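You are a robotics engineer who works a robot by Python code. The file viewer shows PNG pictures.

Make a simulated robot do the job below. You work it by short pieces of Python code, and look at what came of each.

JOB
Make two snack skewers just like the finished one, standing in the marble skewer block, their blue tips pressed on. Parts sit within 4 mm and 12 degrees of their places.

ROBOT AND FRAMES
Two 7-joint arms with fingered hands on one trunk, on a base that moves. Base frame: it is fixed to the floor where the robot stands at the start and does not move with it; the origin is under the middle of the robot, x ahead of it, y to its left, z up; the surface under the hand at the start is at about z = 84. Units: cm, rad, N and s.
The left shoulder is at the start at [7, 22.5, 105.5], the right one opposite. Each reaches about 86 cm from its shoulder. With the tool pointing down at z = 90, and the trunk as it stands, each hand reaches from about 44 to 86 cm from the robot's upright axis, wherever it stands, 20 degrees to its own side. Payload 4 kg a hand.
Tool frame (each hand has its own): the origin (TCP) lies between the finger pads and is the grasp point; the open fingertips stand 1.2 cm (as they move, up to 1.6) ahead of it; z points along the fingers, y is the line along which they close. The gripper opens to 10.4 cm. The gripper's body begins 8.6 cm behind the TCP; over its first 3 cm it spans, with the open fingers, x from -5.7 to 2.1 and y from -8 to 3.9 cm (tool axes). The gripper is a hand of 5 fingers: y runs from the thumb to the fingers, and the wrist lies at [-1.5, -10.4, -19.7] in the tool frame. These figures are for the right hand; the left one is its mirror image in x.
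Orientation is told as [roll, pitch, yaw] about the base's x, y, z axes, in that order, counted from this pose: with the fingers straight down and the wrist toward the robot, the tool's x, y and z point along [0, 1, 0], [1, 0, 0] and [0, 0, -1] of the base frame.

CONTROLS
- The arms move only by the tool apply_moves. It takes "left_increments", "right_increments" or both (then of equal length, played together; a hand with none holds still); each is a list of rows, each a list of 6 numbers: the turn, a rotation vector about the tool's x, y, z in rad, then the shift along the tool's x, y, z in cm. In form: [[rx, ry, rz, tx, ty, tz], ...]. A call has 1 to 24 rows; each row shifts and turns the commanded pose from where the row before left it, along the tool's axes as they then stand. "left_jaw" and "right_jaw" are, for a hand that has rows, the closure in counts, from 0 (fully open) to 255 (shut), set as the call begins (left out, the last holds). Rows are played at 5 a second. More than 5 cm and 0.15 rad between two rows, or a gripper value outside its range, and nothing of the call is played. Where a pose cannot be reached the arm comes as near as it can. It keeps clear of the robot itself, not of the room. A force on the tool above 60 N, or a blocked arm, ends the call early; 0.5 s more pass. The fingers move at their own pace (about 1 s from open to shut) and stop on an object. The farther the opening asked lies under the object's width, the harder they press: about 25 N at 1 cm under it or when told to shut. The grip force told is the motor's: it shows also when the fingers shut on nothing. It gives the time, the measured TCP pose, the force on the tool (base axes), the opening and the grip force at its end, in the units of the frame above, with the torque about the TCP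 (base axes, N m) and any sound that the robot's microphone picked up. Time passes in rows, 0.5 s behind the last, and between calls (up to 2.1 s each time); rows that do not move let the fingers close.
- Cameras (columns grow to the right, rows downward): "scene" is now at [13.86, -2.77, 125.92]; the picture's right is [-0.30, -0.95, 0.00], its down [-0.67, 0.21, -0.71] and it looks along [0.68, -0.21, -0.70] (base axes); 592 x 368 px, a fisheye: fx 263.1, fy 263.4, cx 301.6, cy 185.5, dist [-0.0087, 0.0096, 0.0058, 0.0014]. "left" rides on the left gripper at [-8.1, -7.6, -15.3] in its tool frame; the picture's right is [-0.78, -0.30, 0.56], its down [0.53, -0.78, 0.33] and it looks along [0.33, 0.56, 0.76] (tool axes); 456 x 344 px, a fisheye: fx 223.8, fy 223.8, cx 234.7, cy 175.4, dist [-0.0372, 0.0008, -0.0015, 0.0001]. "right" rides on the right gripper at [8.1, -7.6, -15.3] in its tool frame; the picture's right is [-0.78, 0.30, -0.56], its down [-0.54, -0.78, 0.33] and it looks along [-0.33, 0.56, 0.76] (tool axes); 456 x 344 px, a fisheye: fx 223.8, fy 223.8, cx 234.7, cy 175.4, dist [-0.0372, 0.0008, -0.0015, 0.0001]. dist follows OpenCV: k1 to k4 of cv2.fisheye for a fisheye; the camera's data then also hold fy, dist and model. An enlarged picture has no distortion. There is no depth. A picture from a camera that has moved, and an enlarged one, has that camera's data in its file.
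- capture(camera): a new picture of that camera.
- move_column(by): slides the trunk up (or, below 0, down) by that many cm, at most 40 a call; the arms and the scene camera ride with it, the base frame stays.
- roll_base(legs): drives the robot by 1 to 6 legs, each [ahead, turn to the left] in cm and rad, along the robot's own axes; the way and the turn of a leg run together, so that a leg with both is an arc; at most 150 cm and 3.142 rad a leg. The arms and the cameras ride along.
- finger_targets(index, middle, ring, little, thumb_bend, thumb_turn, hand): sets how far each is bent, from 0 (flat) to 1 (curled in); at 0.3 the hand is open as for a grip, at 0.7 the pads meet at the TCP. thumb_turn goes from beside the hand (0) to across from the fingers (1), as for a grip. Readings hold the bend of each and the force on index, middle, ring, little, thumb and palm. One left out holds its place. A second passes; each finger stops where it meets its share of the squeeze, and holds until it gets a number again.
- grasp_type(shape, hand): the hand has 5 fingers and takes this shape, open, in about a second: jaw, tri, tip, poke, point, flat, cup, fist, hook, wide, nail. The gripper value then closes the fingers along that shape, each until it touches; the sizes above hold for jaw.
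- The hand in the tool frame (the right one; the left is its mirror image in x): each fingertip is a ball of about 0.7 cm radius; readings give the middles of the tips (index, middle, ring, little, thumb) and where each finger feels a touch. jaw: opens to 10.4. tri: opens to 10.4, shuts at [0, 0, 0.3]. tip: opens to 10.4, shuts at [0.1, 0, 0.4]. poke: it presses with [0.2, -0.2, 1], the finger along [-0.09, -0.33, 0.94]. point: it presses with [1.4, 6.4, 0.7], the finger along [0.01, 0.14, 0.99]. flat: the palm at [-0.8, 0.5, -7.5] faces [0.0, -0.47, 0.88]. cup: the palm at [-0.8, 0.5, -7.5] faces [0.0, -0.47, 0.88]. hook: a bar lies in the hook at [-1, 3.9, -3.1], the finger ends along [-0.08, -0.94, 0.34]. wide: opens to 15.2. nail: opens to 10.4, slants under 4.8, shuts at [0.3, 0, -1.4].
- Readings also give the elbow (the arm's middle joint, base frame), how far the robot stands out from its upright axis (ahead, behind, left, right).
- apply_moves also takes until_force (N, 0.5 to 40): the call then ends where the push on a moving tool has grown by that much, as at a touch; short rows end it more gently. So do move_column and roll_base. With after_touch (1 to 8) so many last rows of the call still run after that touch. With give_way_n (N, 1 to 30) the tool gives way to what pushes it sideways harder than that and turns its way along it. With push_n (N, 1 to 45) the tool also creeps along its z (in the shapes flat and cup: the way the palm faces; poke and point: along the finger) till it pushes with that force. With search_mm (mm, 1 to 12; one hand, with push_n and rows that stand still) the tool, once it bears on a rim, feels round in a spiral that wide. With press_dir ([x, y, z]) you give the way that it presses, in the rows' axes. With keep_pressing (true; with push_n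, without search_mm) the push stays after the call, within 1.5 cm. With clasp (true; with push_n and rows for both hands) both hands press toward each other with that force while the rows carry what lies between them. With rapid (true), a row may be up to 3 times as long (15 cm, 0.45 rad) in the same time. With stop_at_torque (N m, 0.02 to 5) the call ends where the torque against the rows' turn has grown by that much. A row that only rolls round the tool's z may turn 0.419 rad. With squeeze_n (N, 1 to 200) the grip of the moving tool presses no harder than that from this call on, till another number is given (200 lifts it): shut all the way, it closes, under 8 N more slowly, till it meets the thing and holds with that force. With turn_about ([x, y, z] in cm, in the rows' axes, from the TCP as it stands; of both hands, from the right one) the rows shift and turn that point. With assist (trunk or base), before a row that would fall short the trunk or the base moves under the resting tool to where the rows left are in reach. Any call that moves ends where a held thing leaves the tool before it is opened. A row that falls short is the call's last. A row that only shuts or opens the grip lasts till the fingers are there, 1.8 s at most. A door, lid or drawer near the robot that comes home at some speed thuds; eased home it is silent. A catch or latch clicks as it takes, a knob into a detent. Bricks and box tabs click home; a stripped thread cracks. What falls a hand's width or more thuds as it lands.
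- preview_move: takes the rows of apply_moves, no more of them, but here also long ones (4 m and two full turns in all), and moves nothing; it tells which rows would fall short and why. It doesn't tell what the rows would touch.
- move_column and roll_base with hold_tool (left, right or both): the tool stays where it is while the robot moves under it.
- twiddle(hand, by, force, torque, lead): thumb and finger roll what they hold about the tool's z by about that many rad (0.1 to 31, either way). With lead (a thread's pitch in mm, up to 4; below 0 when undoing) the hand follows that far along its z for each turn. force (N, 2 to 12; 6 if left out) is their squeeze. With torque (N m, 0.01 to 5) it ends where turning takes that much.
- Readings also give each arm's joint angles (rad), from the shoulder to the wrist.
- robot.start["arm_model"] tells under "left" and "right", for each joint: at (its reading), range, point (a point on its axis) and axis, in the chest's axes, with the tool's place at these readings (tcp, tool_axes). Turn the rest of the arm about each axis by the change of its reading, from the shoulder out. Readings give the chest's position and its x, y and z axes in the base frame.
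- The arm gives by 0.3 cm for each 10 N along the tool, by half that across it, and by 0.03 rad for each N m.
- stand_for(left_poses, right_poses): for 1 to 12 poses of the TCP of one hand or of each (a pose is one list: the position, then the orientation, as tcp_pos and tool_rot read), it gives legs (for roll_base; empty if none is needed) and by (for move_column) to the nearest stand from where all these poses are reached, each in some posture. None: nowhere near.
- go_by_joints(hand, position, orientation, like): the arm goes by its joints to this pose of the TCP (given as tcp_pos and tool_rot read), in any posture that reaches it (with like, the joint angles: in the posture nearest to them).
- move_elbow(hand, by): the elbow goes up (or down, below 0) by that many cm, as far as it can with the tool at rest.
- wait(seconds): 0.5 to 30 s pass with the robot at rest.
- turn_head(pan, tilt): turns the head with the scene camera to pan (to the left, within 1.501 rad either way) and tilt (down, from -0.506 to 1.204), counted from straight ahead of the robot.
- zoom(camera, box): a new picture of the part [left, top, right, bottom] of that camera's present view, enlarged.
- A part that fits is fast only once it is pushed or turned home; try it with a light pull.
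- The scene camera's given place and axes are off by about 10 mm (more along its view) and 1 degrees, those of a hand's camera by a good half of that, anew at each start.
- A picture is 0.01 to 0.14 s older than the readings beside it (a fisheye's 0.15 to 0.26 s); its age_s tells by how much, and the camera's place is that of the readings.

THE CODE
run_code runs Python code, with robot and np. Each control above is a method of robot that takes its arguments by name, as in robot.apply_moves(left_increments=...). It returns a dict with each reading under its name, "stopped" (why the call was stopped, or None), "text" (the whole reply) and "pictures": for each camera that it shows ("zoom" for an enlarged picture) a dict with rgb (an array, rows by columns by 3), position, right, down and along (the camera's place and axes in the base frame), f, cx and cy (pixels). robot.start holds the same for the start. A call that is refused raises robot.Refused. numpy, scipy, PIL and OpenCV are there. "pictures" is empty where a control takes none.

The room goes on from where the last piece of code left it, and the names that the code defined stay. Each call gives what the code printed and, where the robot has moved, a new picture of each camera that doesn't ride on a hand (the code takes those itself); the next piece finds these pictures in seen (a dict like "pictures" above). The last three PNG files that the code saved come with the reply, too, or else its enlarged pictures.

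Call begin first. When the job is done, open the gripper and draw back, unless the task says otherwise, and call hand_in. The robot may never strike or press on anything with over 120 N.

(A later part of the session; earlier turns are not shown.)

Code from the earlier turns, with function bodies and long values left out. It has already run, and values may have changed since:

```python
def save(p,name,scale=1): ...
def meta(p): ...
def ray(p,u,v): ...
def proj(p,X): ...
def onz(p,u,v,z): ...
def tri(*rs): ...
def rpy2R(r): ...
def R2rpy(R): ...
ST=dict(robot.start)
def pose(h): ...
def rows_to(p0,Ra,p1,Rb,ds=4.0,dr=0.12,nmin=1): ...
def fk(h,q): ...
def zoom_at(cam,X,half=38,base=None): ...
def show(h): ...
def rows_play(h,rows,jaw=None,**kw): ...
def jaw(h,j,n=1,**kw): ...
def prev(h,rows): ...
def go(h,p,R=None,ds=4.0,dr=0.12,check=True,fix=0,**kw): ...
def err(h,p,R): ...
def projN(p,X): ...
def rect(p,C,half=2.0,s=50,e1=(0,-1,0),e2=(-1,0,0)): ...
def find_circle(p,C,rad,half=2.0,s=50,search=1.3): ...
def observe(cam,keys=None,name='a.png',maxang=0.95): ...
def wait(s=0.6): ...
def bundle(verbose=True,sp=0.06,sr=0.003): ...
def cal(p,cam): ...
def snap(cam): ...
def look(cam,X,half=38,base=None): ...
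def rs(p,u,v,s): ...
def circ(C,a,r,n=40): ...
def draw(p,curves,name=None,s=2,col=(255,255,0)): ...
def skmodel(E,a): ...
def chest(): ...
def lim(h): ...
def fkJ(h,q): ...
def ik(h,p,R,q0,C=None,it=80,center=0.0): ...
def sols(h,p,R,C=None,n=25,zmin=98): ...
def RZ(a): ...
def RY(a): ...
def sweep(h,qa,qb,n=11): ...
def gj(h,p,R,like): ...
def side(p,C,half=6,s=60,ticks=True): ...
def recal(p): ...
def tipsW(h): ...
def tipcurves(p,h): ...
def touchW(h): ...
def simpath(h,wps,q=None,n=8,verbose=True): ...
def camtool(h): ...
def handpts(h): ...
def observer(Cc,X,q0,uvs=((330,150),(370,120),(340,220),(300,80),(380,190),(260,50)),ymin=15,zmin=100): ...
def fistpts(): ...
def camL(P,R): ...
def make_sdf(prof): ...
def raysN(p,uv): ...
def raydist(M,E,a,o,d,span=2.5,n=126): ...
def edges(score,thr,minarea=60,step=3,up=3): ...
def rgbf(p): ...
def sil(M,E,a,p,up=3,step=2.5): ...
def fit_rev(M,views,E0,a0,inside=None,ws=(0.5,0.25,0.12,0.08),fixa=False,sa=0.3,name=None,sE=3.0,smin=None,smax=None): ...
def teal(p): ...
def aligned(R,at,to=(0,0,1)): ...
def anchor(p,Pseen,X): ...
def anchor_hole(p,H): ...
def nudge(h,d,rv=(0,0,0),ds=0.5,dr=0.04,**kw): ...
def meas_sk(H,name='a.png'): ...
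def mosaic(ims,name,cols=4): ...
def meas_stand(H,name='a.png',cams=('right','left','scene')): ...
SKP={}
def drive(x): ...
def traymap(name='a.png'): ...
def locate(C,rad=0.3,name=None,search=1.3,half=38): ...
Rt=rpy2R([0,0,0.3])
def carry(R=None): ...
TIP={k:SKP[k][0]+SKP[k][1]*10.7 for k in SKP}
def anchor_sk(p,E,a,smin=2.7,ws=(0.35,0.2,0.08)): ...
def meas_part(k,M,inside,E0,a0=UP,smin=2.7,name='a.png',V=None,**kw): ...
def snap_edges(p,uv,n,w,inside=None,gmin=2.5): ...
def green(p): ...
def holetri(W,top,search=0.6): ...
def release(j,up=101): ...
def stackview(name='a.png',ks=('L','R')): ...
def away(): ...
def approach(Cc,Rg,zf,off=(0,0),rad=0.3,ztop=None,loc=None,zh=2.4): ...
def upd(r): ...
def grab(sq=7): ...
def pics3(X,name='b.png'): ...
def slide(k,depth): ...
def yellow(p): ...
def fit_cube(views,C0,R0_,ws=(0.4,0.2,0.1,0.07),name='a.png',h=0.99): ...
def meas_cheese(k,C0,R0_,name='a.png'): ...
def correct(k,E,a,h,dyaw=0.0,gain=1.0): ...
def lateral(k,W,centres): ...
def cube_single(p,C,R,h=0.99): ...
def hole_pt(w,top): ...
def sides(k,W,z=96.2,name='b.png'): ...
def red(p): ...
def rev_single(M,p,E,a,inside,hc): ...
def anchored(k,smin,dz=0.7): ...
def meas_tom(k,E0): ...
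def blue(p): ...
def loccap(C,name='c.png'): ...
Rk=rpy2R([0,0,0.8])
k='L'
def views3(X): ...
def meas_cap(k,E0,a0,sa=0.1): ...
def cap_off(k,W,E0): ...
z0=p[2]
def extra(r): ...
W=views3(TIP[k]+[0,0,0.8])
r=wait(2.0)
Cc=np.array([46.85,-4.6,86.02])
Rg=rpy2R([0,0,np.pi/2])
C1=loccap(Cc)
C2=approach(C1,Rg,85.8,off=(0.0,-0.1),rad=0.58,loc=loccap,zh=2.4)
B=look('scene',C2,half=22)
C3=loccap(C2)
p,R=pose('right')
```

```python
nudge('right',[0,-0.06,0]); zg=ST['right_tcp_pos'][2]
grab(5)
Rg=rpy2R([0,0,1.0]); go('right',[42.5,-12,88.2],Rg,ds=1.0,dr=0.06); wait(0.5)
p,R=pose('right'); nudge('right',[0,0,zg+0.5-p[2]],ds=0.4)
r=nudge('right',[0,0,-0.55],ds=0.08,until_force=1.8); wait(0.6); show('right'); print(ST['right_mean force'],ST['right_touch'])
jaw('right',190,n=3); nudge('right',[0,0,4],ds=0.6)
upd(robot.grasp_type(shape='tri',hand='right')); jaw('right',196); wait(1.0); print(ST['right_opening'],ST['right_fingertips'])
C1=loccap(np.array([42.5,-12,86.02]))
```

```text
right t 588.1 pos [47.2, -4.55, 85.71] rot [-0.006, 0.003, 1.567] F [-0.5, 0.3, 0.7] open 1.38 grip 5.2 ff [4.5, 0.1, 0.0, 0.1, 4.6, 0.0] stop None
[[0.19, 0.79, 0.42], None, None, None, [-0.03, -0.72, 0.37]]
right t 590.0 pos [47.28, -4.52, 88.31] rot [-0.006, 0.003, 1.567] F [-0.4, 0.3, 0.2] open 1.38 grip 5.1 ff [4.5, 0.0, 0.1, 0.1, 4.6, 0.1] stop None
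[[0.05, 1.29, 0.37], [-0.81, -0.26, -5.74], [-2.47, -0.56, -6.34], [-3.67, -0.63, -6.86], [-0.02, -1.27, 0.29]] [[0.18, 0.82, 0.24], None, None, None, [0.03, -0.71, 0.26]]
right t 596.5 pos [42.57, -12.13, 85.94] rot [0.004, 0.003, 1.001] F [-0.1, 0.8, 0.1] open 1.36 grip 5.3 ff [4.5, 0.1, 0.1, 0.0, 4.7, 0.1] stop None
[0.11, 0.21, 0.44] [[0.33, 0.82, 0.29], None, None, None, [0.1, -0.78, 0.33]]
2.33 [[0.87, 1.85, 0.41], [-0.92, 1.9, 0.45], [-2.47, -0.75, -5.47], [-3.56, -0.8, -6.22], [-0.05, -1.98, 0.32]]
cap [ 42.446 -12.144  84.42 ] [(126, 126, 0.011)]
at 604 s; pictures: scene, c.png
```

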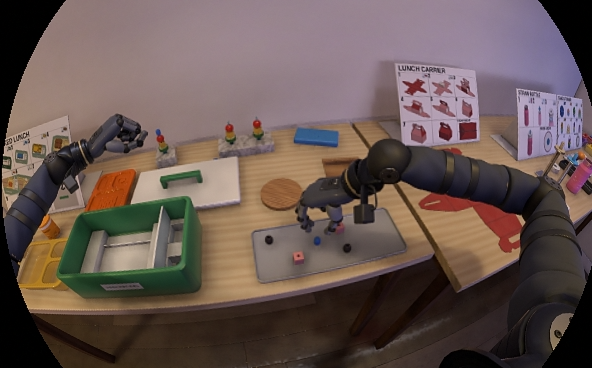

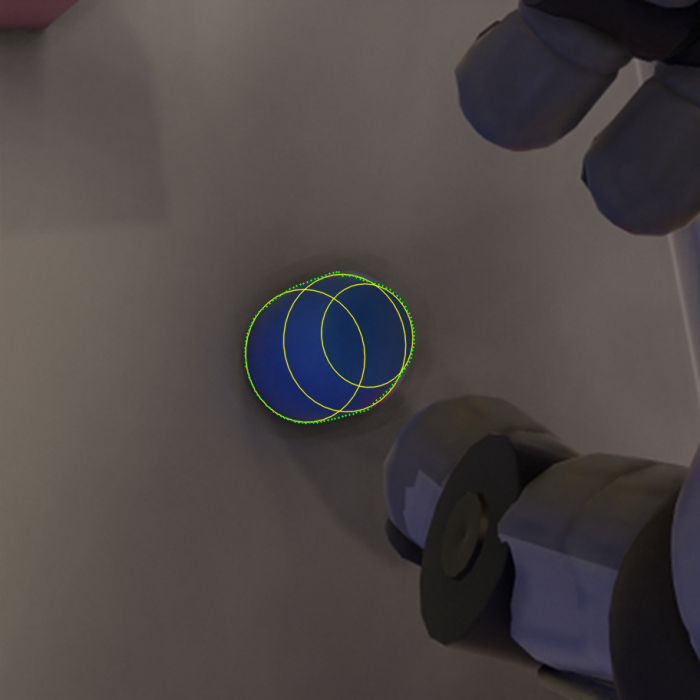

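```python
C2=approach(C1,Rg,85.76,off=(-0.02,0.08),rad=0.58,loc=loccap,zh=2.2)
C3=loccap(C2); p,R=pose('right'); ih=R.T@(C3-p); print('in hand',ih,ST['right_fingertips'])
d=np.array([ih[0]+0.02,ih[1]-0.08,0])
if np.linalg.norm(d)>0.08: nudge('right',R@d)
r=jaw('right',255,n=5,squeeze_n=6); wait(0.6); show('right'); print(ST['right_fingertips'],ST['right_touch'])
p,R=pose('right'); B=look('right',p,half=38); save(B,'a.png',1.6)
B=look('scene',C2,half=18); save(B,'b.png',1.2)
```

```text
cap [ 42.345 -12.061  84.42 ] [(139, 139, 0.009)]
seen [ 42.345 -12.061  86.02 ] shift [-0.101  0.082 -0.   ]
right t 610.3 pos [42.2, -11.91, 85.77] rot [0.002, 0.003, 1.001] F [0.2, -0.2, 0.0] open 2.33 grip 0.0 ff [0.0, 0.0, 0.1, 0.1, 0.0, 0.0] stop None
[0.08, 0.13, 0.01] None
cap [ 42.643 -12.103  84.42 ] [(117, 123, 0.015)]
in hand [-0.477  0.076 -0.252] [[0.87, 1.85, 0.41], [-0.92, 1.9, 0.45], [-2.47, -0.75, -5.47], [-3.56, -0.8, -6.22], [-0.05, -1.98, 0.32]]
right t 613.3 pos [42.68, -12.12, 85.76] rot [0.004, 0.003, 1.001] F [0.2, -0.9, 0.9] open 0.5 grip 5.9 ff [4.8, 0.2, 0.0, 0.1, 5.1, 0.0] stop None
[[0.93, 1.05, 0.42], [-0.92, 0.5, 0.28], [-2.49, -0.51, -6.45], [-3.68, -0.58, -7.03], [-0.06, -1.21, 0.29]] [[0.7, 0.7, 0.3], [-0.3, 0.22, 0.16], None, None, [0.26, -0.74, 0.32]]
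at 613 s; pictures: scene, c.png, a.png, b.png
```

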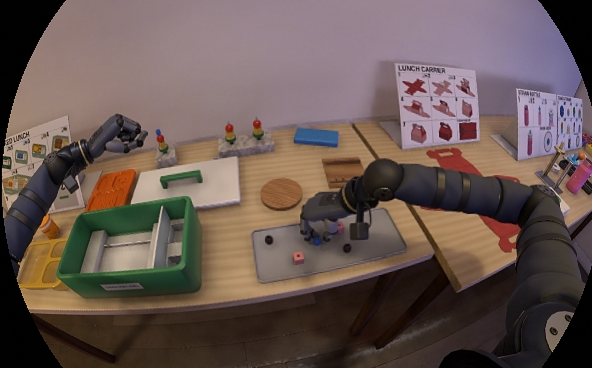

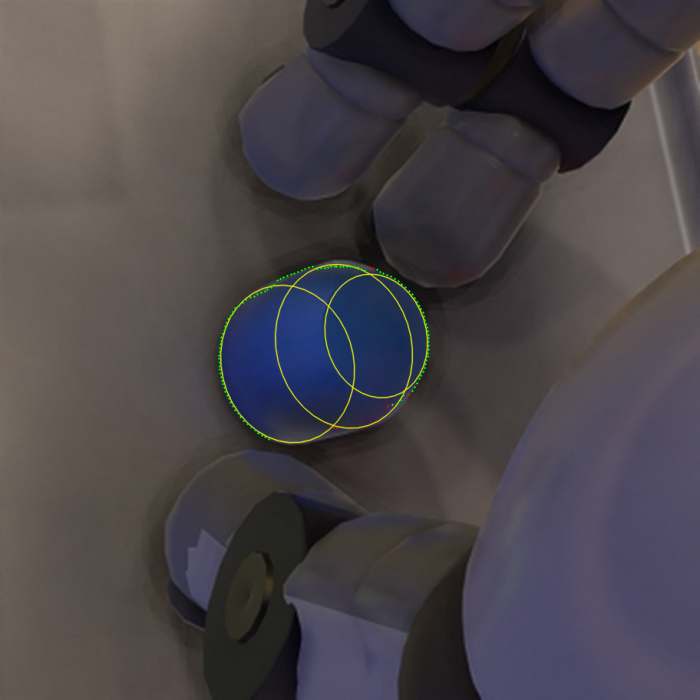

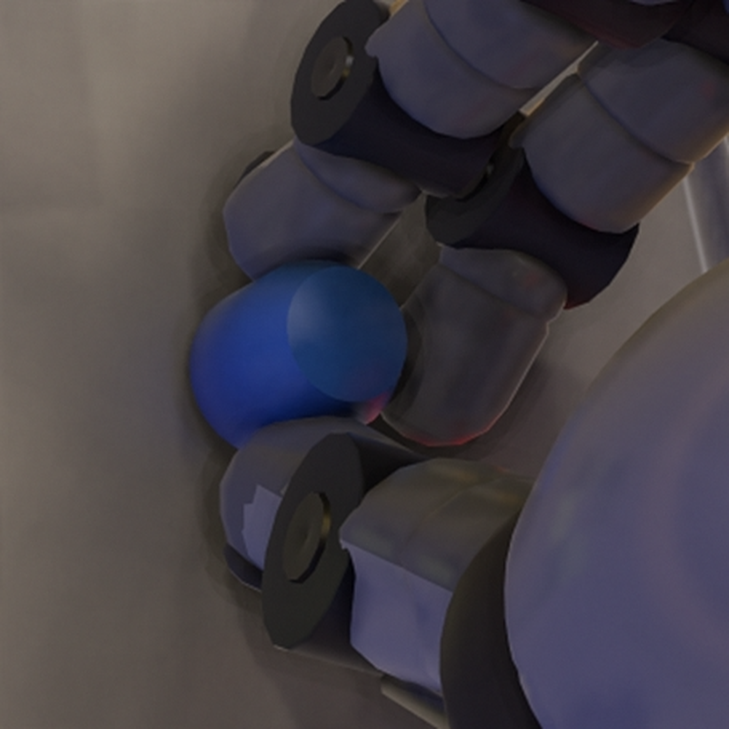

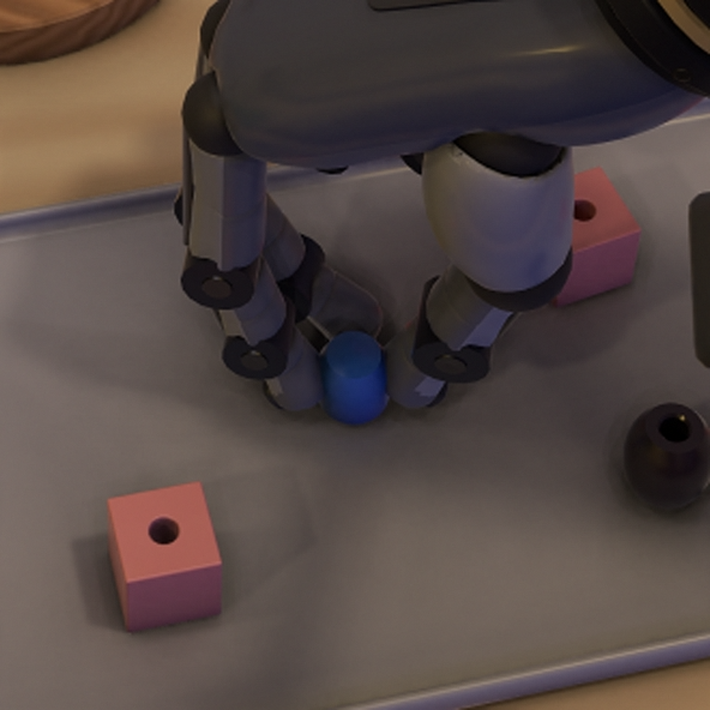

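```python
jaw('right',190,n=3); nudge('right',[0,0,3.5],ds=0.6)
upd(robot.grasp_type(shape='tip',hand='right')); jaw('right',196); wait(1.0); print(ST['right_opening'],ST['right_fingertips'])
def centre_cap(C,tgt=(-0.06,-0.05),tol=(0.04,0.08),n=5):
    for i in range(n):
        C=loccap(C); p,R=pose('right'); ih=R.T@(C-p); d=np.array([ih[0]-tgt[0],ih[1]-tgt[1],0]); print('in hand',ih)
        if abs(d[0])<tol[0] and abs(d[1])<tol[1]: break
        nudge('right',R@d*0.9); wait(1.0)
    return C
C1=loccap(np.array([42.4,-11.9,86.02]))
C2=approach(C1,Rg,85.72,off=(-0.06,-0.05),rad=0.58,loc=loccap,zh=2.2)
C3=centre_cap(C2)
def touchmean(n=5):
    T_=[];F=[]
    for i in range(n):
        wait(0.5)
        if ST['right_touch'] and ST['right_touch'][0] and ST['right_touch'][4]: T_.append([ST['right_touch'][0],ST['right_touch'][4]])
        F.append(ST['right_finger forces'])
    print('touch',np.mean(T_,0).tolist() if T_ else None,'ff',np.mean(F,0),'open',ST['right_opening'],'tips',ST['right_fingertips'][0],ST['right_fingertips'][4])
r=jaw('right',255,n=5,squeeze_n=6); touchmean(4)
p,R=pose('right'); B=look('right',p,half=38); save(B,'a.png',1.6)
```

```text
2.31 [[0.06, 1.92, 0.36], [-0.98, -0.35, -4.74], [-2.57, -0.68, -5.52], [-3.58, -0.78, -6.12], [0.0, -2.03, 0.31]]
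cap [ 42.276 -11.966  84.42 ] [(130, 130, 0.012)]
cap [ 42.3   -11.944  84.42 ] [(137, 137, 0.012)]
seen [ 42.3   -11.944  86.02 ] shift [0.024 0.022 0.   ]
right t 626.3 pos [42.17, -11.92, 85.65] rot [0.002, 0.003, 1.001] F [-0.3, -0.2, 0.9] open 2.31 grip 0.1 ff [0.0, 0.0, 0.1, 0.0, 0.0, 0.0] stop None
[0.1, 0.02, -0.02] None
cap [ 42.339 -11.961  84.42 ] [(119, 132, 0.011)]
in hand [-0.163  0.055 -0.371]
cap [ 42.137 -12.012  84.42 ] [(123, 134, 0.011)]
in hand [ 0.23  -0.186 -0.419]
cap [ 42.306 -11.861  84.42 ] [(111, 127, 0.011)]
in hand [-0.086  0.077 -0.461]
cap [ 42.269 -11.975  84.42 ] [(111, 127, 0.011)]
in hand [-0.182 -0.175 -0.28 ]
cap [ 42.221 -12.015  84.42 ] [(115, 130, 0.012)]
in hand [-0.143 -0.188 -0.43 ]
touch [[0.0925, 0.7025, 0.29000000000000004], [-0.0275, -0.8125, 0.215]] ff [4.625 0.    0.05  0.05  4.7   0.075] open 1.41 tips [0.16, 1.26, 0.45] [-0.02, -1.39, 0.18]
at 638 s; pictures: scene, c.png, a.png
```

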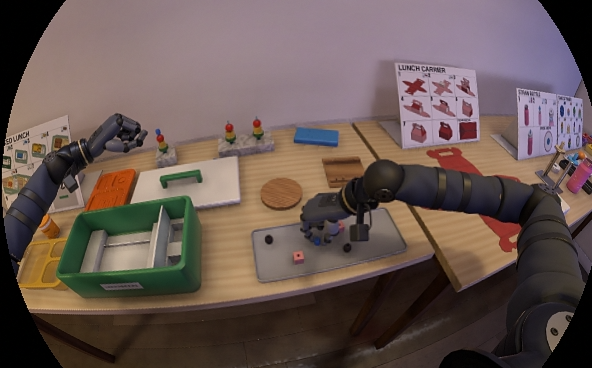

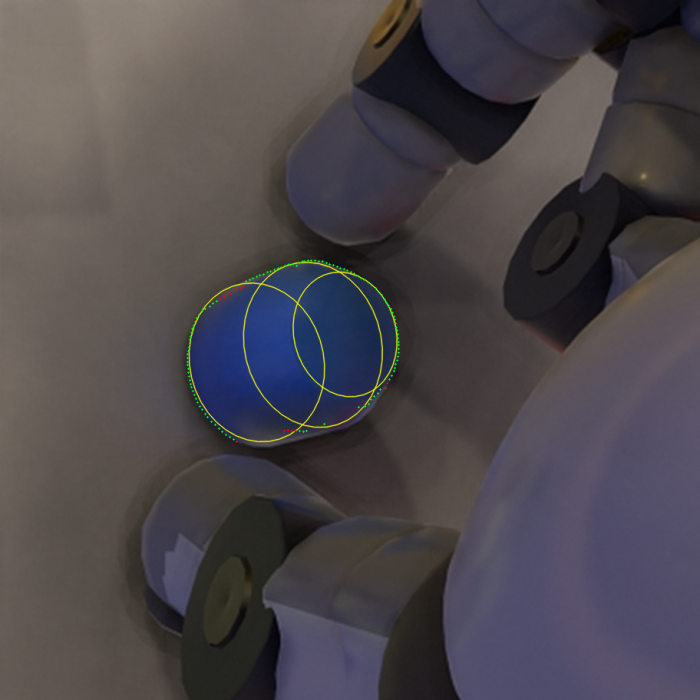

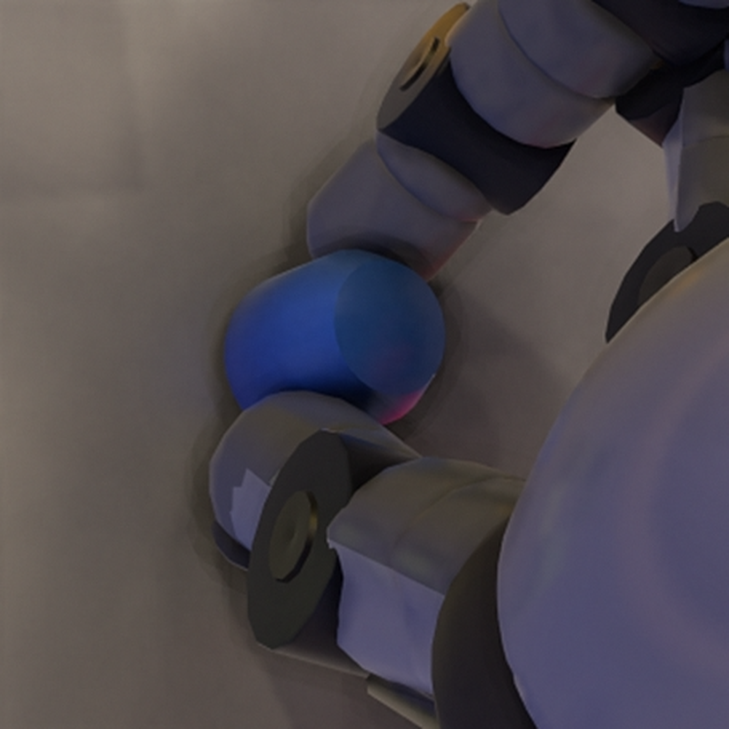

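```python
ims=[]
for sq in (12,20):
    r=jaw('right',255,n=4,squeeze_n=sq); print(sq,extra(r)); touchmean(4); show('right')
    p,R=pose('right'); ims.append(np.asarray(look('right',p,half=38)['rgb']).astype(np.uint8))
wait(5); touchmean(4); p,R=pose('right'); ims.append(np.asarray(look('right',p,half=38)['rgb']).astype(np.uint8))
mosaic(ims,'a.png',3)
```

```text
12 []
touch [[0.07500000000000001, 0.7949999999999999, 0.30250000000000005], [0.1375, -0.7925, 0.21000000000000002]] ff [9.5   0.    0.    0.075 9.475 0.05 ] open 1.33 tips [0.16, 1.26, 0.45] [0.05, -1.35, 0.19]
right t 640.6 pos [42.09, -12.1, 85.65] rot [0.002, 0.003, 1.001] F [0.1, 0.3, -0.3] open 1.33 grip 11.9 ff [9.5, 0.0, 0.0, 0.0, 9.5, 0.1] stop None
20 []
touch [[0.0875, 0.7200000000000001, 0.29000000000000004], [0.04, -0.7375, 0.1975]] ff [17.875  0.025  0.075  0.025 17.55   0.025] open 1.13 tips [0.03, 1.1, 0.26] [0.16, -1.22, 0.26]
right t 643.5 pos [42.09, -12.1, 85.64] rot [0.002, 0.003, 1.001] F [-0.7, -0.4, 0.3] open 1.13 grip 20.2 ff [17.9, 0.0, 0.1, 0.0, 17.5, 0.0] stop None
touch [[0.21749999999999997, 0.7975000000000001, 0.2675], [0.2725, -0.7275, 0.22]] ff [18.175  0.025  0.05   0.    17.9    0.025] open 1.1 tips [0.12, 1.07, 0.43] [0.29, -1.23, 0.22]
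at 651 s; pictures: scene, a.png
```

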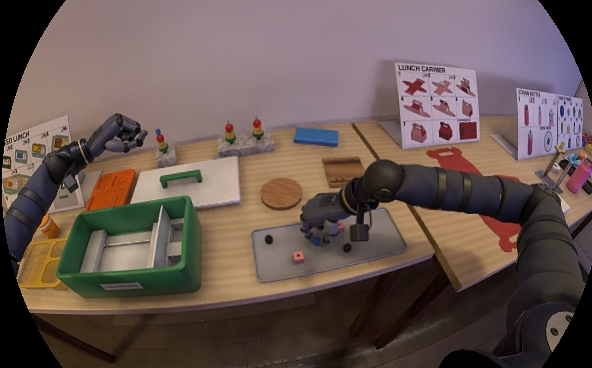

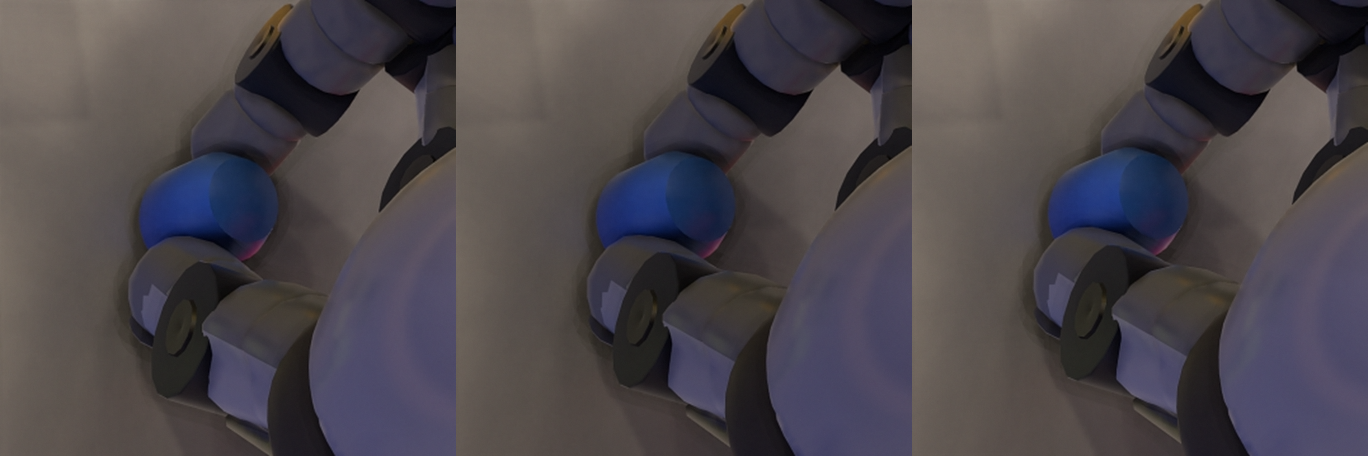

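```python
def touchmean(n=4,dt=0.5,verbose=True):
    T_=[];F=[]
    for i in range(n):
        wait(dt)
        if ST['right_touch'] and ST['right_touch'][0] and ST['right_touch'][4]: T_.append([ST['right_touch'][0],ST['right_touch'][4]])
        F.append(ST['right_finger forces'])
    m=np.mean(T_,0) if T_ else np.full((2,3),np.nan)
    if verbose: print('t',ST['time_s'],'touch',m[0],m[1],'ff',np.mean(F,0)[[0,4]],'open',ST['right_opening'],'tips',ST['right_fingertips'][0],ST['right_fingertips'][4])
    return m[:,0].mean()
jaw('right',255,n=2,squeeze_n=5); jaw('right',205,n=3); wait(0.6)
p,R=pose('right'); nudge('right',R@np.array([0.25,0,0])); wait(0.8)
jaw('right',255,n=4,squeeze_n=5); tx=touchmean(5); print(tx)
p,R=pose('right'); ims=[np.asarray(look('right',p,half=38)['rgb']).astype(np.uint8)]
if -0.25<tx<0.02:
    jaw('right',255,n=3,squeeze_n=14)
    for i in range(4):
        tx=touchmean(4)
        if abs(tx)>0.28: break
    p,R=pose('right'); ims.append(np.asarray(look('right',p,half=38)['rgb']).astype(np.uint8))
    jaw('right',255,n=2,squeeze_n=5); touchmean(3)
mosaic(ims,'a.png',2)
```

```text
t 659.1 touch [0.12  0.684 0.404] [ 0.024 -0.89   0.176] ff [5.12 4.62] open 1.1 tips [0.16, 1.23, 0.42] [0.0, -1.39, 0.24]
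0.072
at 659 s; pictures: scene, a.png
```

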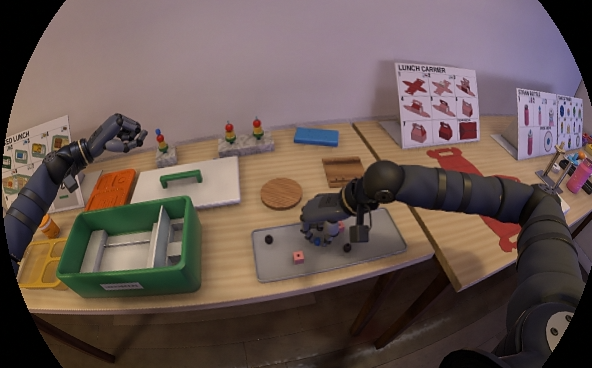

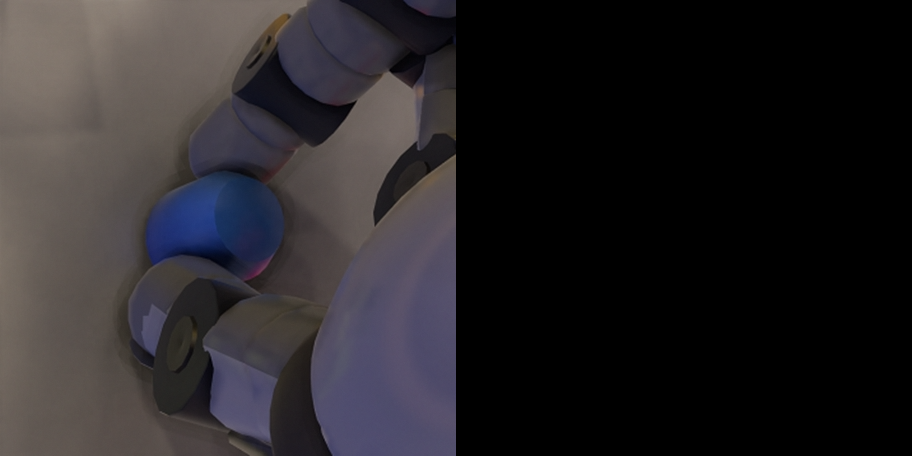

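```python
for it in range(3):
    jaw('right',205,n=3); p,R=pose('right'); nudge('right',R@np.array([min(0.25,(tx+0.05)*1.3),0,0])); wait(0.8)
    jaw('right',255,n=4,squeeze_n=5); tx=touchmean(5); print(tx)
    if -0.14<tx<0.02: break
p,R=pose('right'); ims=[np.asarray(look('right',p,half=38)['rgb']).astype(np.uint8)]
if -0.2<tx<0.02:
    jaw('right',255,n=3,squeeze_n=14)
    for i in range(4):
        tx=touchmean(4)
        if abs(tx)>0.25: break
    p,R=pose('right'); ims.append(np.asarray(look('right',p,half=38)['rgb']).astype(np.uint8))
    jaw('right',255,n=2,squeeze_n=5); touchmean(3)
mosaic(ims,'a.png',2); show('right')
```

```text
t 666.1 touch [-0.08   0.778  0.288] [-0.204 -0.606  0.212] ff [2.4  2.44] open 1.16 tips [0.12, 1.2, 0.42] [0.05, -1.14, 0.34]
-0.14200000000000002
t 672.7 touch [-0.102  0.78   0.286] [-0.118 -0.698  0.2  ] ff [2.56 2.66] open 1.3 tips [0.09, 1.18, 0.44] [-0.02, -1.22, 0.27]
-0.11
t 675.6 touch [-0.102  0.785  0.283] [-0.085 -0.705  0.195] ff [5.7 5.8] open 1.1 tips [0.09, 1.18, 0.44] [0.13, -1.24, 0.28]
t 677.7 touch [-0.065  0.8    0.325] [-0.103 -0.72   0.227] ff [5.7  5.85] open 1.1 tips [0.09, 1.18, 0.44] [0.13, -1.24, 0.28]
t 679.7 touch [-0.073  0.82   0.31 ] [-0.122 -0.7    0.198] ff [5.725 5.8  ] open 1.1 tips [0.09, 1.18, 0.44] [0.13, -1.24, 0.28]
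t 681.8 touch [-0.113  0.845  0.3  ] [-0.102 -0.7    0.24 ] ff [5.7 5.8] open 1.1 tips [0.09, 1.18, 0.44] [0.13, -1.24, 0.28]
t 684.1 touch [-0.007  0.91   0.487] [-0.117 -0.687  0.223] ff [3.367 2.7  ] open 0.94 tips [0.09, 1.18, 0.44] [0.09, -1.31, 0.34]
right t 684.1 pos [41.92, -11.86, 85.8] rot [0.002, 0.003, 1.001] F [0.3, -1.0, 2.1] open 0.94 grip 2.9 ff [3.4, 0.0, 0.1, 0.1, 2.7, 0.1] stop None
at 684 s; pictures: scene, a.png
```

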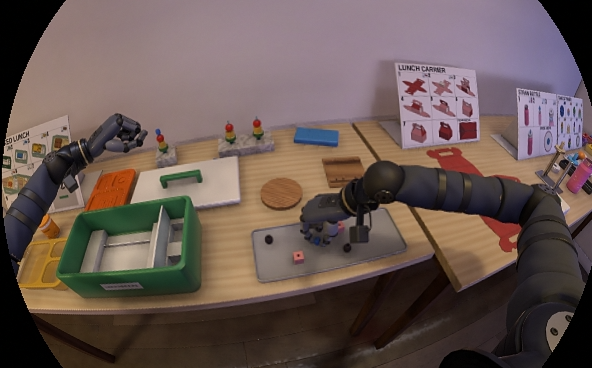

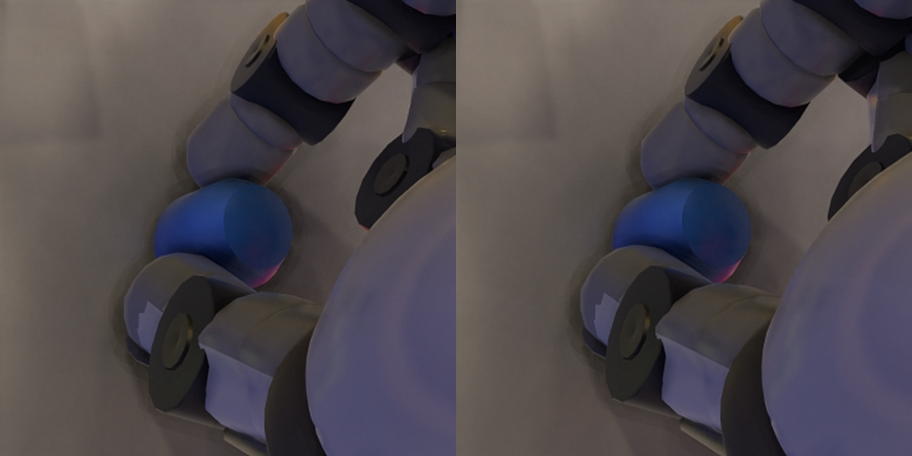

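```python
for it in range(5):
    jaw('right',205,n=3); wait(0.5); p,R=pose('right')
    nudge('right',R@np.array([np.clip((tx-0.02)*1.5,-0.25,0.25),0,0])+[0,0,np.clip(85.72-p[2],-0.1,0.1)]); wait(0.8)
    jaw('right',255,n=4,squeeze_n=6); tx=touchmean(5); print(tx,ST['right_tcp_pos'],ST['right_mean force'])
    if -0.03<tx<0.08 and ST['right_finger forces'][0]>4.3: break
p,R=pose('right'); B=look('right',p,half=38); save(B,'a.png',1.3)
B=look('scene',p,half=18); save(B,'b.png',1.0)
```

```text
t 691.9 touch [0.082 0.81  0.6  ] [-0.08  -0.808  0.216] ff [7.34 5.16] open 0.95 tips [0.2, 1.02, 0.48] [0.04, -1.29, 0.33]
0.0010000000000000009 [42.13, -11.97, 85.73] [0.63, -0.42, 2.4]
at 692 s; pictures: scene, a.png, b.png
```

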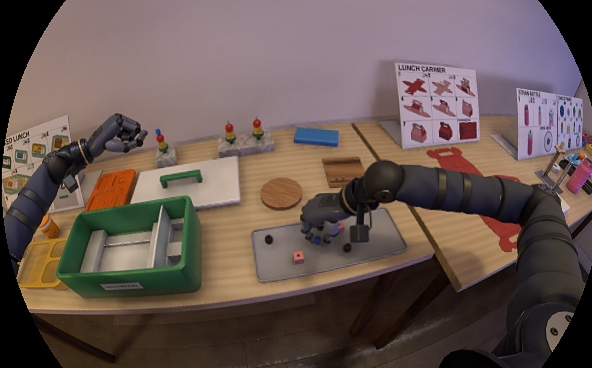

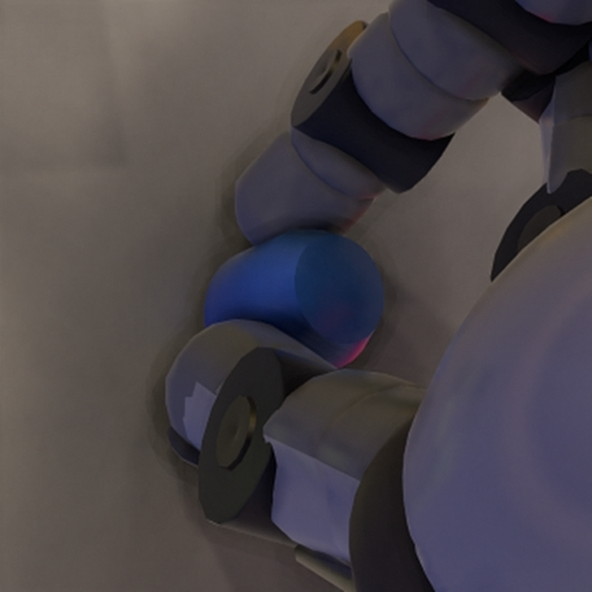

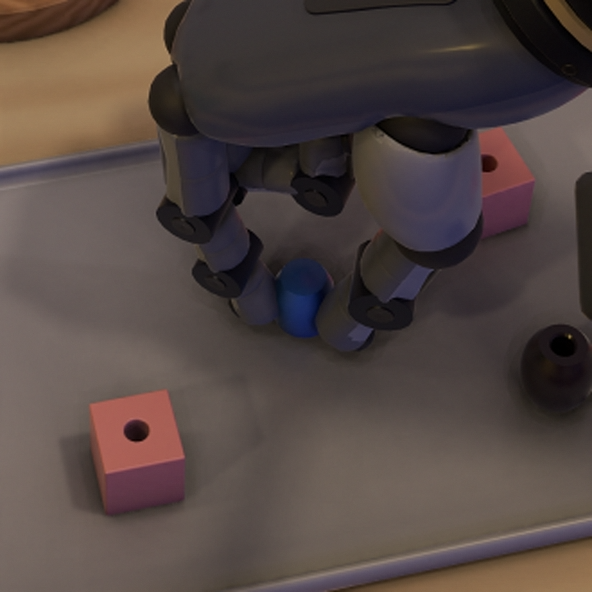

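```python
tx=-0.12; dz=0.12
for it in range(5):
    jaw('right',205,n=3); wait(0.5); p,R=pose('right')
    nudge('right',R@np.array([np.clip((tx-0.03)*1.5,-0.25,0.25),0,0])+[0,0,dz]); wait(0.8); dz=0
    jaw('right',255,n=4,squeeze_n=6); tx=touchmean(5); print(tx,ST['right_tcp_pos'],ST['right_mean force'])
    if ST['right_mean force'][2]>1.0: dz=0.08; continue
    if -0.02<tx<0.1 and ST['right_finger forces'][0]>4.2: break
p,R=pose('right'); B=look('right',p,half=38); save(B,'a.png',1.6)
B=look('scene',p,half=18); save(B,'b.png',1.0)
```

```text
t 699.4 touch [0.012 0.808 0.388] [-0.104 -0.698  0.31 ] ff [5.32 5.18] open 1.18 tips [0.16, 1.3, 0.34] [-0.08, -1.3, 0.34]
-0.046000000000000006 [42.27, -12.05, 85.72] [-0.15, -0.09, 0.23]
t 706.9 touch [0.078 0.722 0.34 ] [ 0.032 -0.818  0.202] ff [5.08 5.12] open 1.36 tips [0.09, 1.28, 0.4] [-0.02, -1.4, 0.32]
0.05500000000000001 [42.24, -12.25, 85.83] [0.02, -0.07, 0.25]
at 707 s; pictures: scene, a.png, b.png
```

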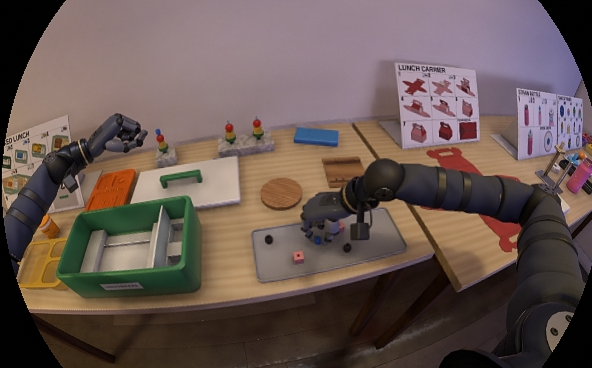

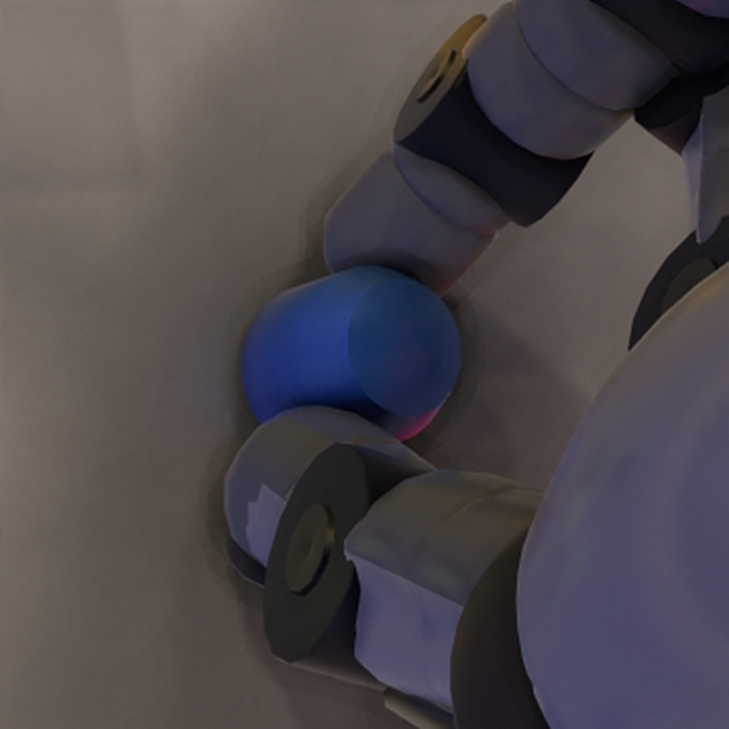

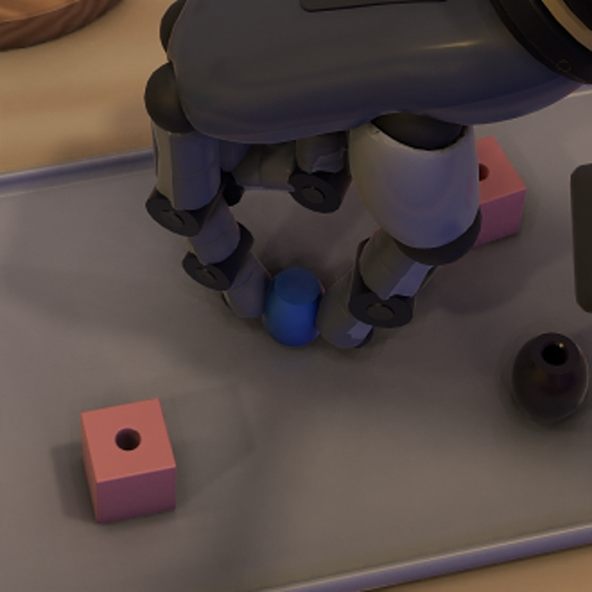

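```python
nudge('right',[0,0,2.5],ds=0.5); carry(Rk); touchmean(2)
k='R'; Et=np.array([0.03,-0.08,1.3])
go('right',TIP[k]+[-4,-3,6],Rk,ds=3,dr=0.08); go('right',TIP[k]+[0,0,1.2]-Rk@Et,Rk,ds=1.5); touchmean(3); show('right')
p,R=pose('right'); W=anchored(k,9.5,dz=1.5); E,off=cap_off(k,W,p+R@Et); sides(k,W,96.5)
```

```text
drive None [11.72, 0.11, -0.005] [11.79, -0.09, 113.55]
right t 713.0 pos [73.48, -10.2, 103.15] rot [-0.005, -0.002, 0.803] F [-0.6, -0.2, -0.4] open 1.4 grip 5.8 ff [5.1, 0.0, 0.0, 0.0, 5.1, 0.1] stop None
t 714.0 touch [0.04 0.76 0.3 ] [ 0.02  -0.86   0.185] ff [5.1  5.15] open 1.4 tips [0.09, 1.28, 0.4] [0.11, -1.3, 0.16]
t 718.0 touch [0.093 0.82  0.303] [ 0.007 -0.83   0.177] ff [5.067 5.1  ] open 1.36 tips [0.09, 1.28, 0.4] [0.11, -1.3, 0.16]
right t 718.0 pos [83.53, -2.83, 98.34] rot [-0.003, 0.0, 0.798] F [-0.5, -0.7, -0.8] open 1.36 grip 6.0 ff [5.1, 0.0, 0.1, 0.1, 5.2, 0.0] stop None
  anchor right [0.101 0.001] 30
  anchor left [ 0.081 -0.008] 14
  anchor scene [0.02  0.019] 30
bottom - tip [-0.144 -0.003  0.969] [(60, 70, 0.003), (12, 15, -0.003)]
  lateral [-0.023  0.125 -0.007] -> [-0.156  0.015] res [ 0.013 -0.    -0.005]
at 718 s; pictures: scene, a.png, b.png
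```

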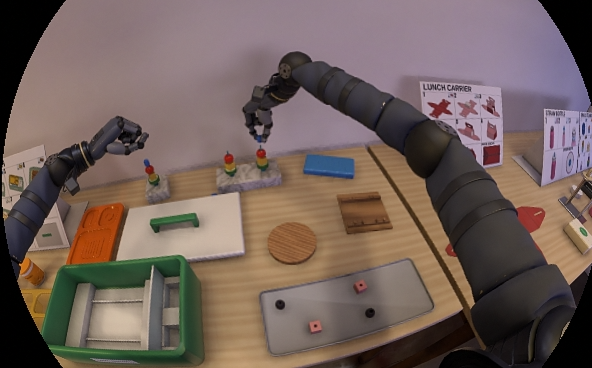

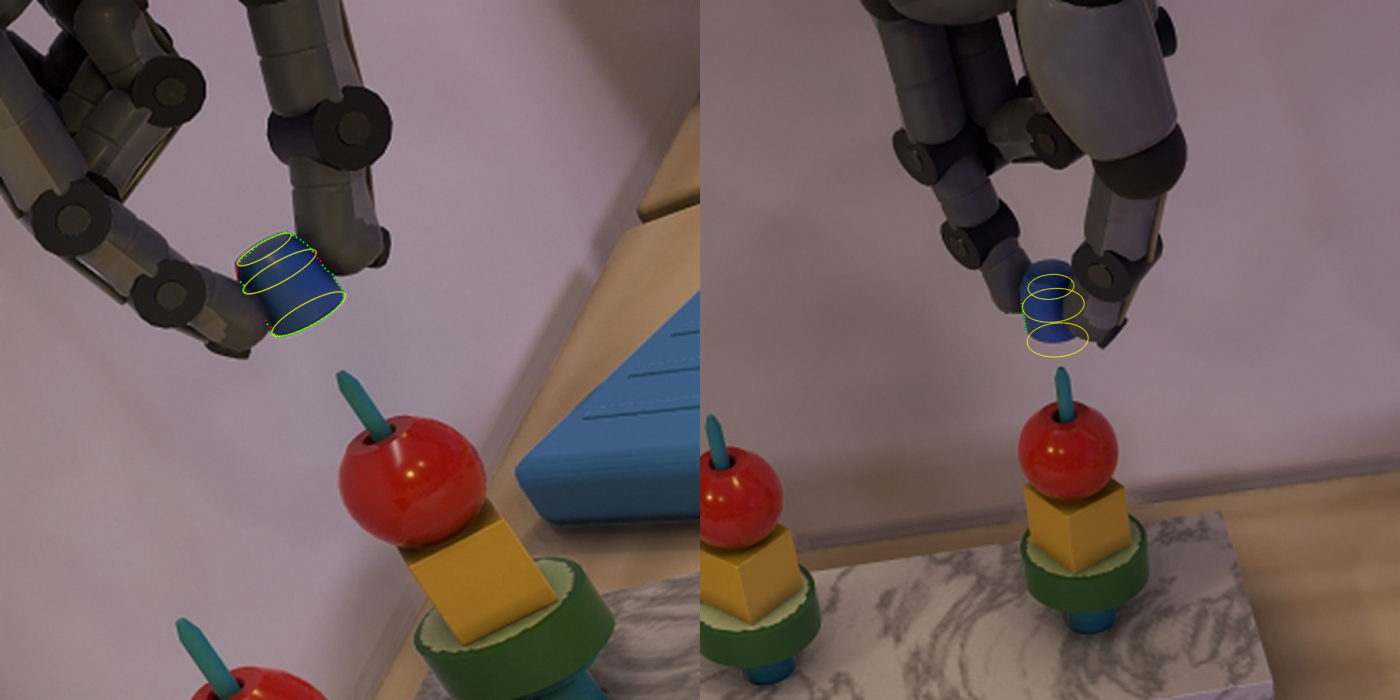

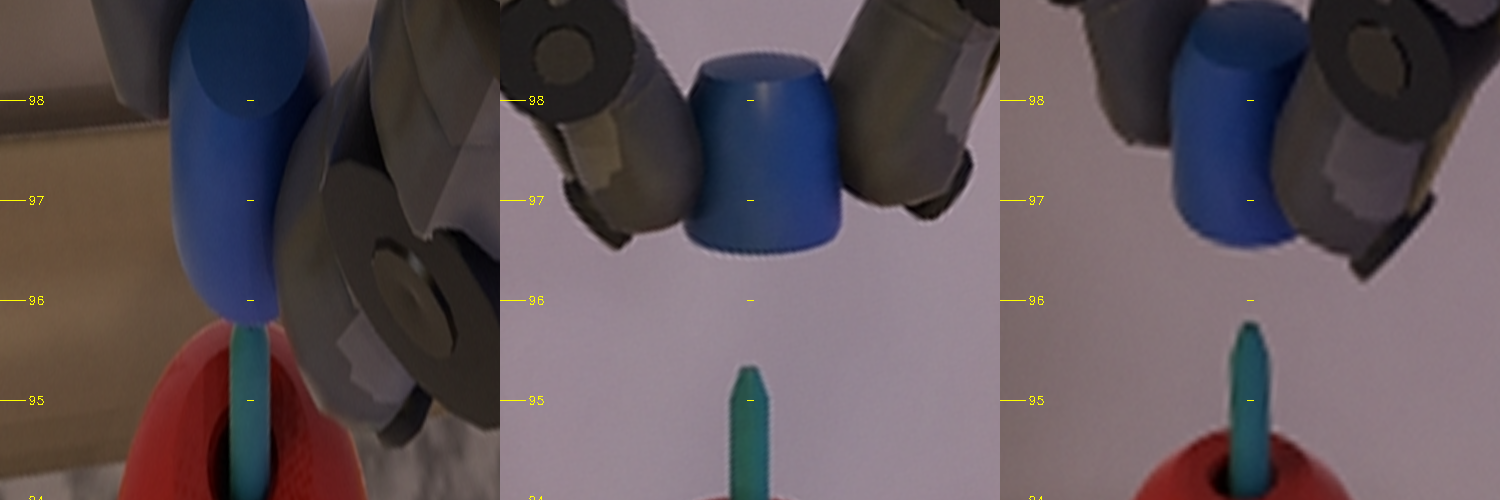

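```python
def anchored(k,smin,dz=0.7):
    W=[]
    for v in views3(TIP[k]+[0,0,dz]):
        q,x,n=anchor_sk(v,*SKP[k],smin=smin,ws=(0.8,0.5,0.3,0.15,0.08) if v['cam']=='left' else (0.35,0.2,0.08)); W.append(q); print('  anchor',v['cam'],x,n)
    return W
Et=R.T@(np.r_[TIP[k][:2]+off,TIP[k][2]+1.3]-p)
nudge('right',np.r_[-off,-0.8],ds=0.3); wait(1.0); show('right')
p,R=pose('right'); W=anchored(k,9.5,dz=1.2); E,off=cap_off(k,W,p+R@Et); sides(k,W,96.0)
```

```text
right t 719.8 pos [83.6, -2.75, 97.4] rot [-0.003, 0.0, 0.798] F [0.0, 0.6, 0.0] open 1.06 grip 6.1 ff [4.8, 0.0, 0.1, 0.0, 4.7, 0.1] stop None
  anchor right [ 0.042 -0.018] 19
  anchor left [ 0.078 -0.006] 8
  anchor scene [0.017 0.027] 31
bottom - tip [-0.002 -0.006  0.169] [(63, 68, 0.001), (12, 17, -0.004)]
  lateral [ 0.003 -0.001  0.003] -> [ 0.003 -0.003] res [ 0. -0. -0.]
at 720 s; pictures: scene, a.png, b.png
```

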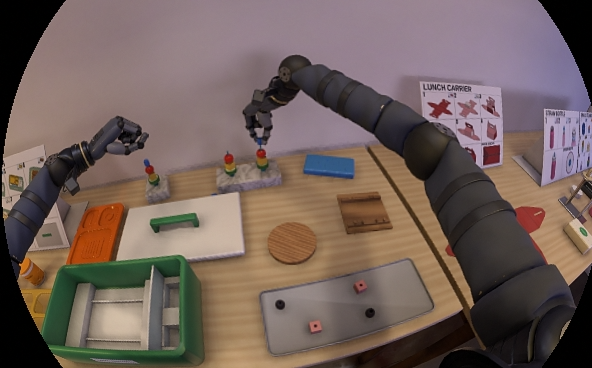

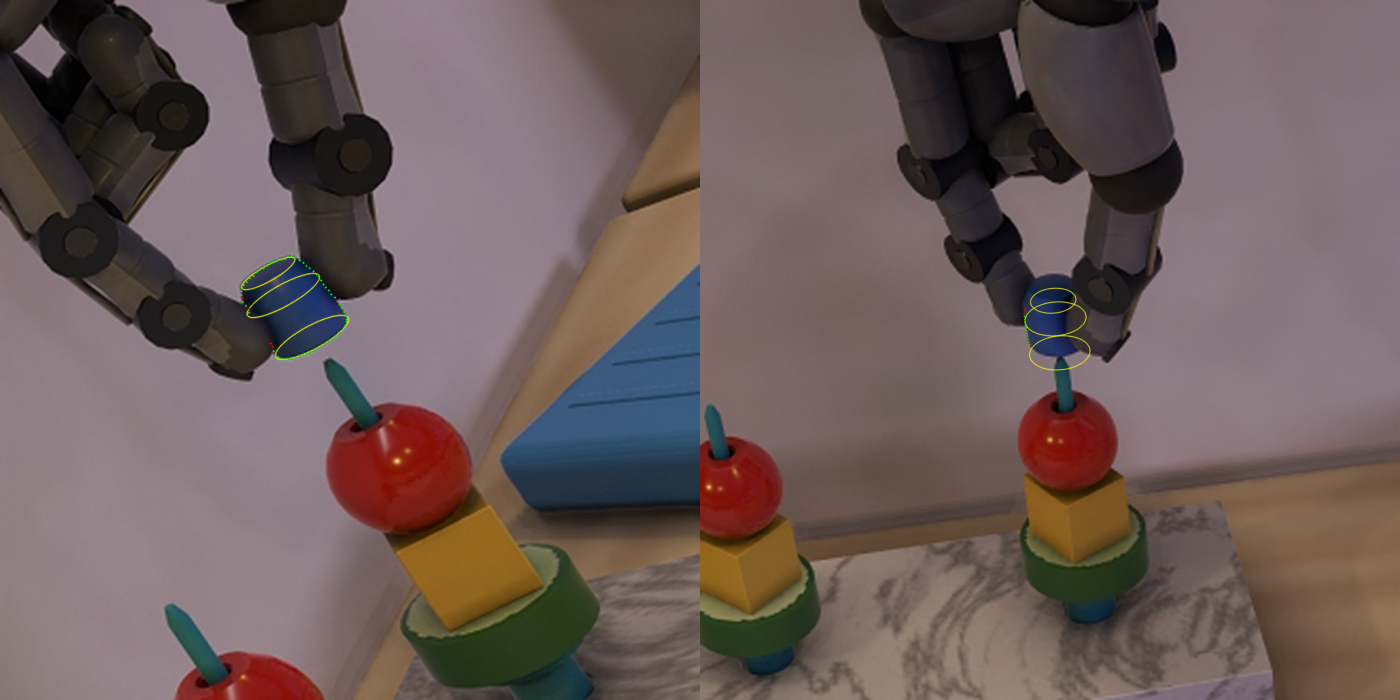

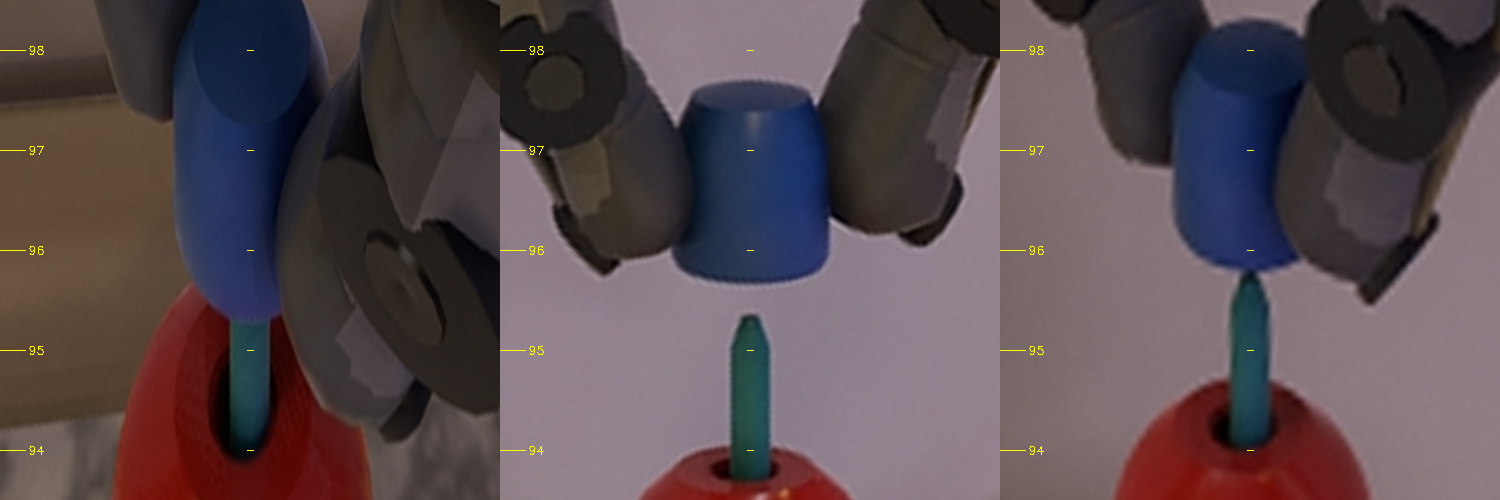

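```python
z0=ST['right_tcp_pos'][2]
r=nudge('right',[0,0,-1.3],ds=0.07,until_force=2.0); print(extra(r)); show('right'); touchmean(2); print(ST['right_mean force'],ST['right_tcp_pos'][2]-z0)
W=views3(TIP[k]+[0,0,0.8]); sides(k,W,95.5)
```

```text
STOPPED stopped in row 17 (right hand): the force on the tool changed by as much as was asked; the commanded pose now lies on the row's line, as far along as the tool got
["stopped in row 17 (right hand): the force on the tool changed by as much as was asked; the commanded pose now lies on the row's line, as far along as the tool got"]
right t 723.6 pos [83.56, -2.78, 96.58] rot [-0.003, 0.0, 0.798] F [-0.4, 0.0, 1.6] open 1.21 grip 5.8 ff [5.1, 0.1, 0.1, 0.1, 5.1, 0.0] stop stopped in row 17 (right hand): the force on the tool changed by as much as was asked; the commanded pose now lies on the row's line, as far along as the tool got
t 724.6 touch [0.06  0.785 0.32 ] [ 0.02  -0.785  0.27 ] ff [5.05 5.1 ] open 1.21 tips [0.09, 1.28, 0.4] [0.0, -1.3, 0.19]
[0.43, 0.13, 0.92] -0.8200000000000074
at 725 s; pictures: scene, b.png
```

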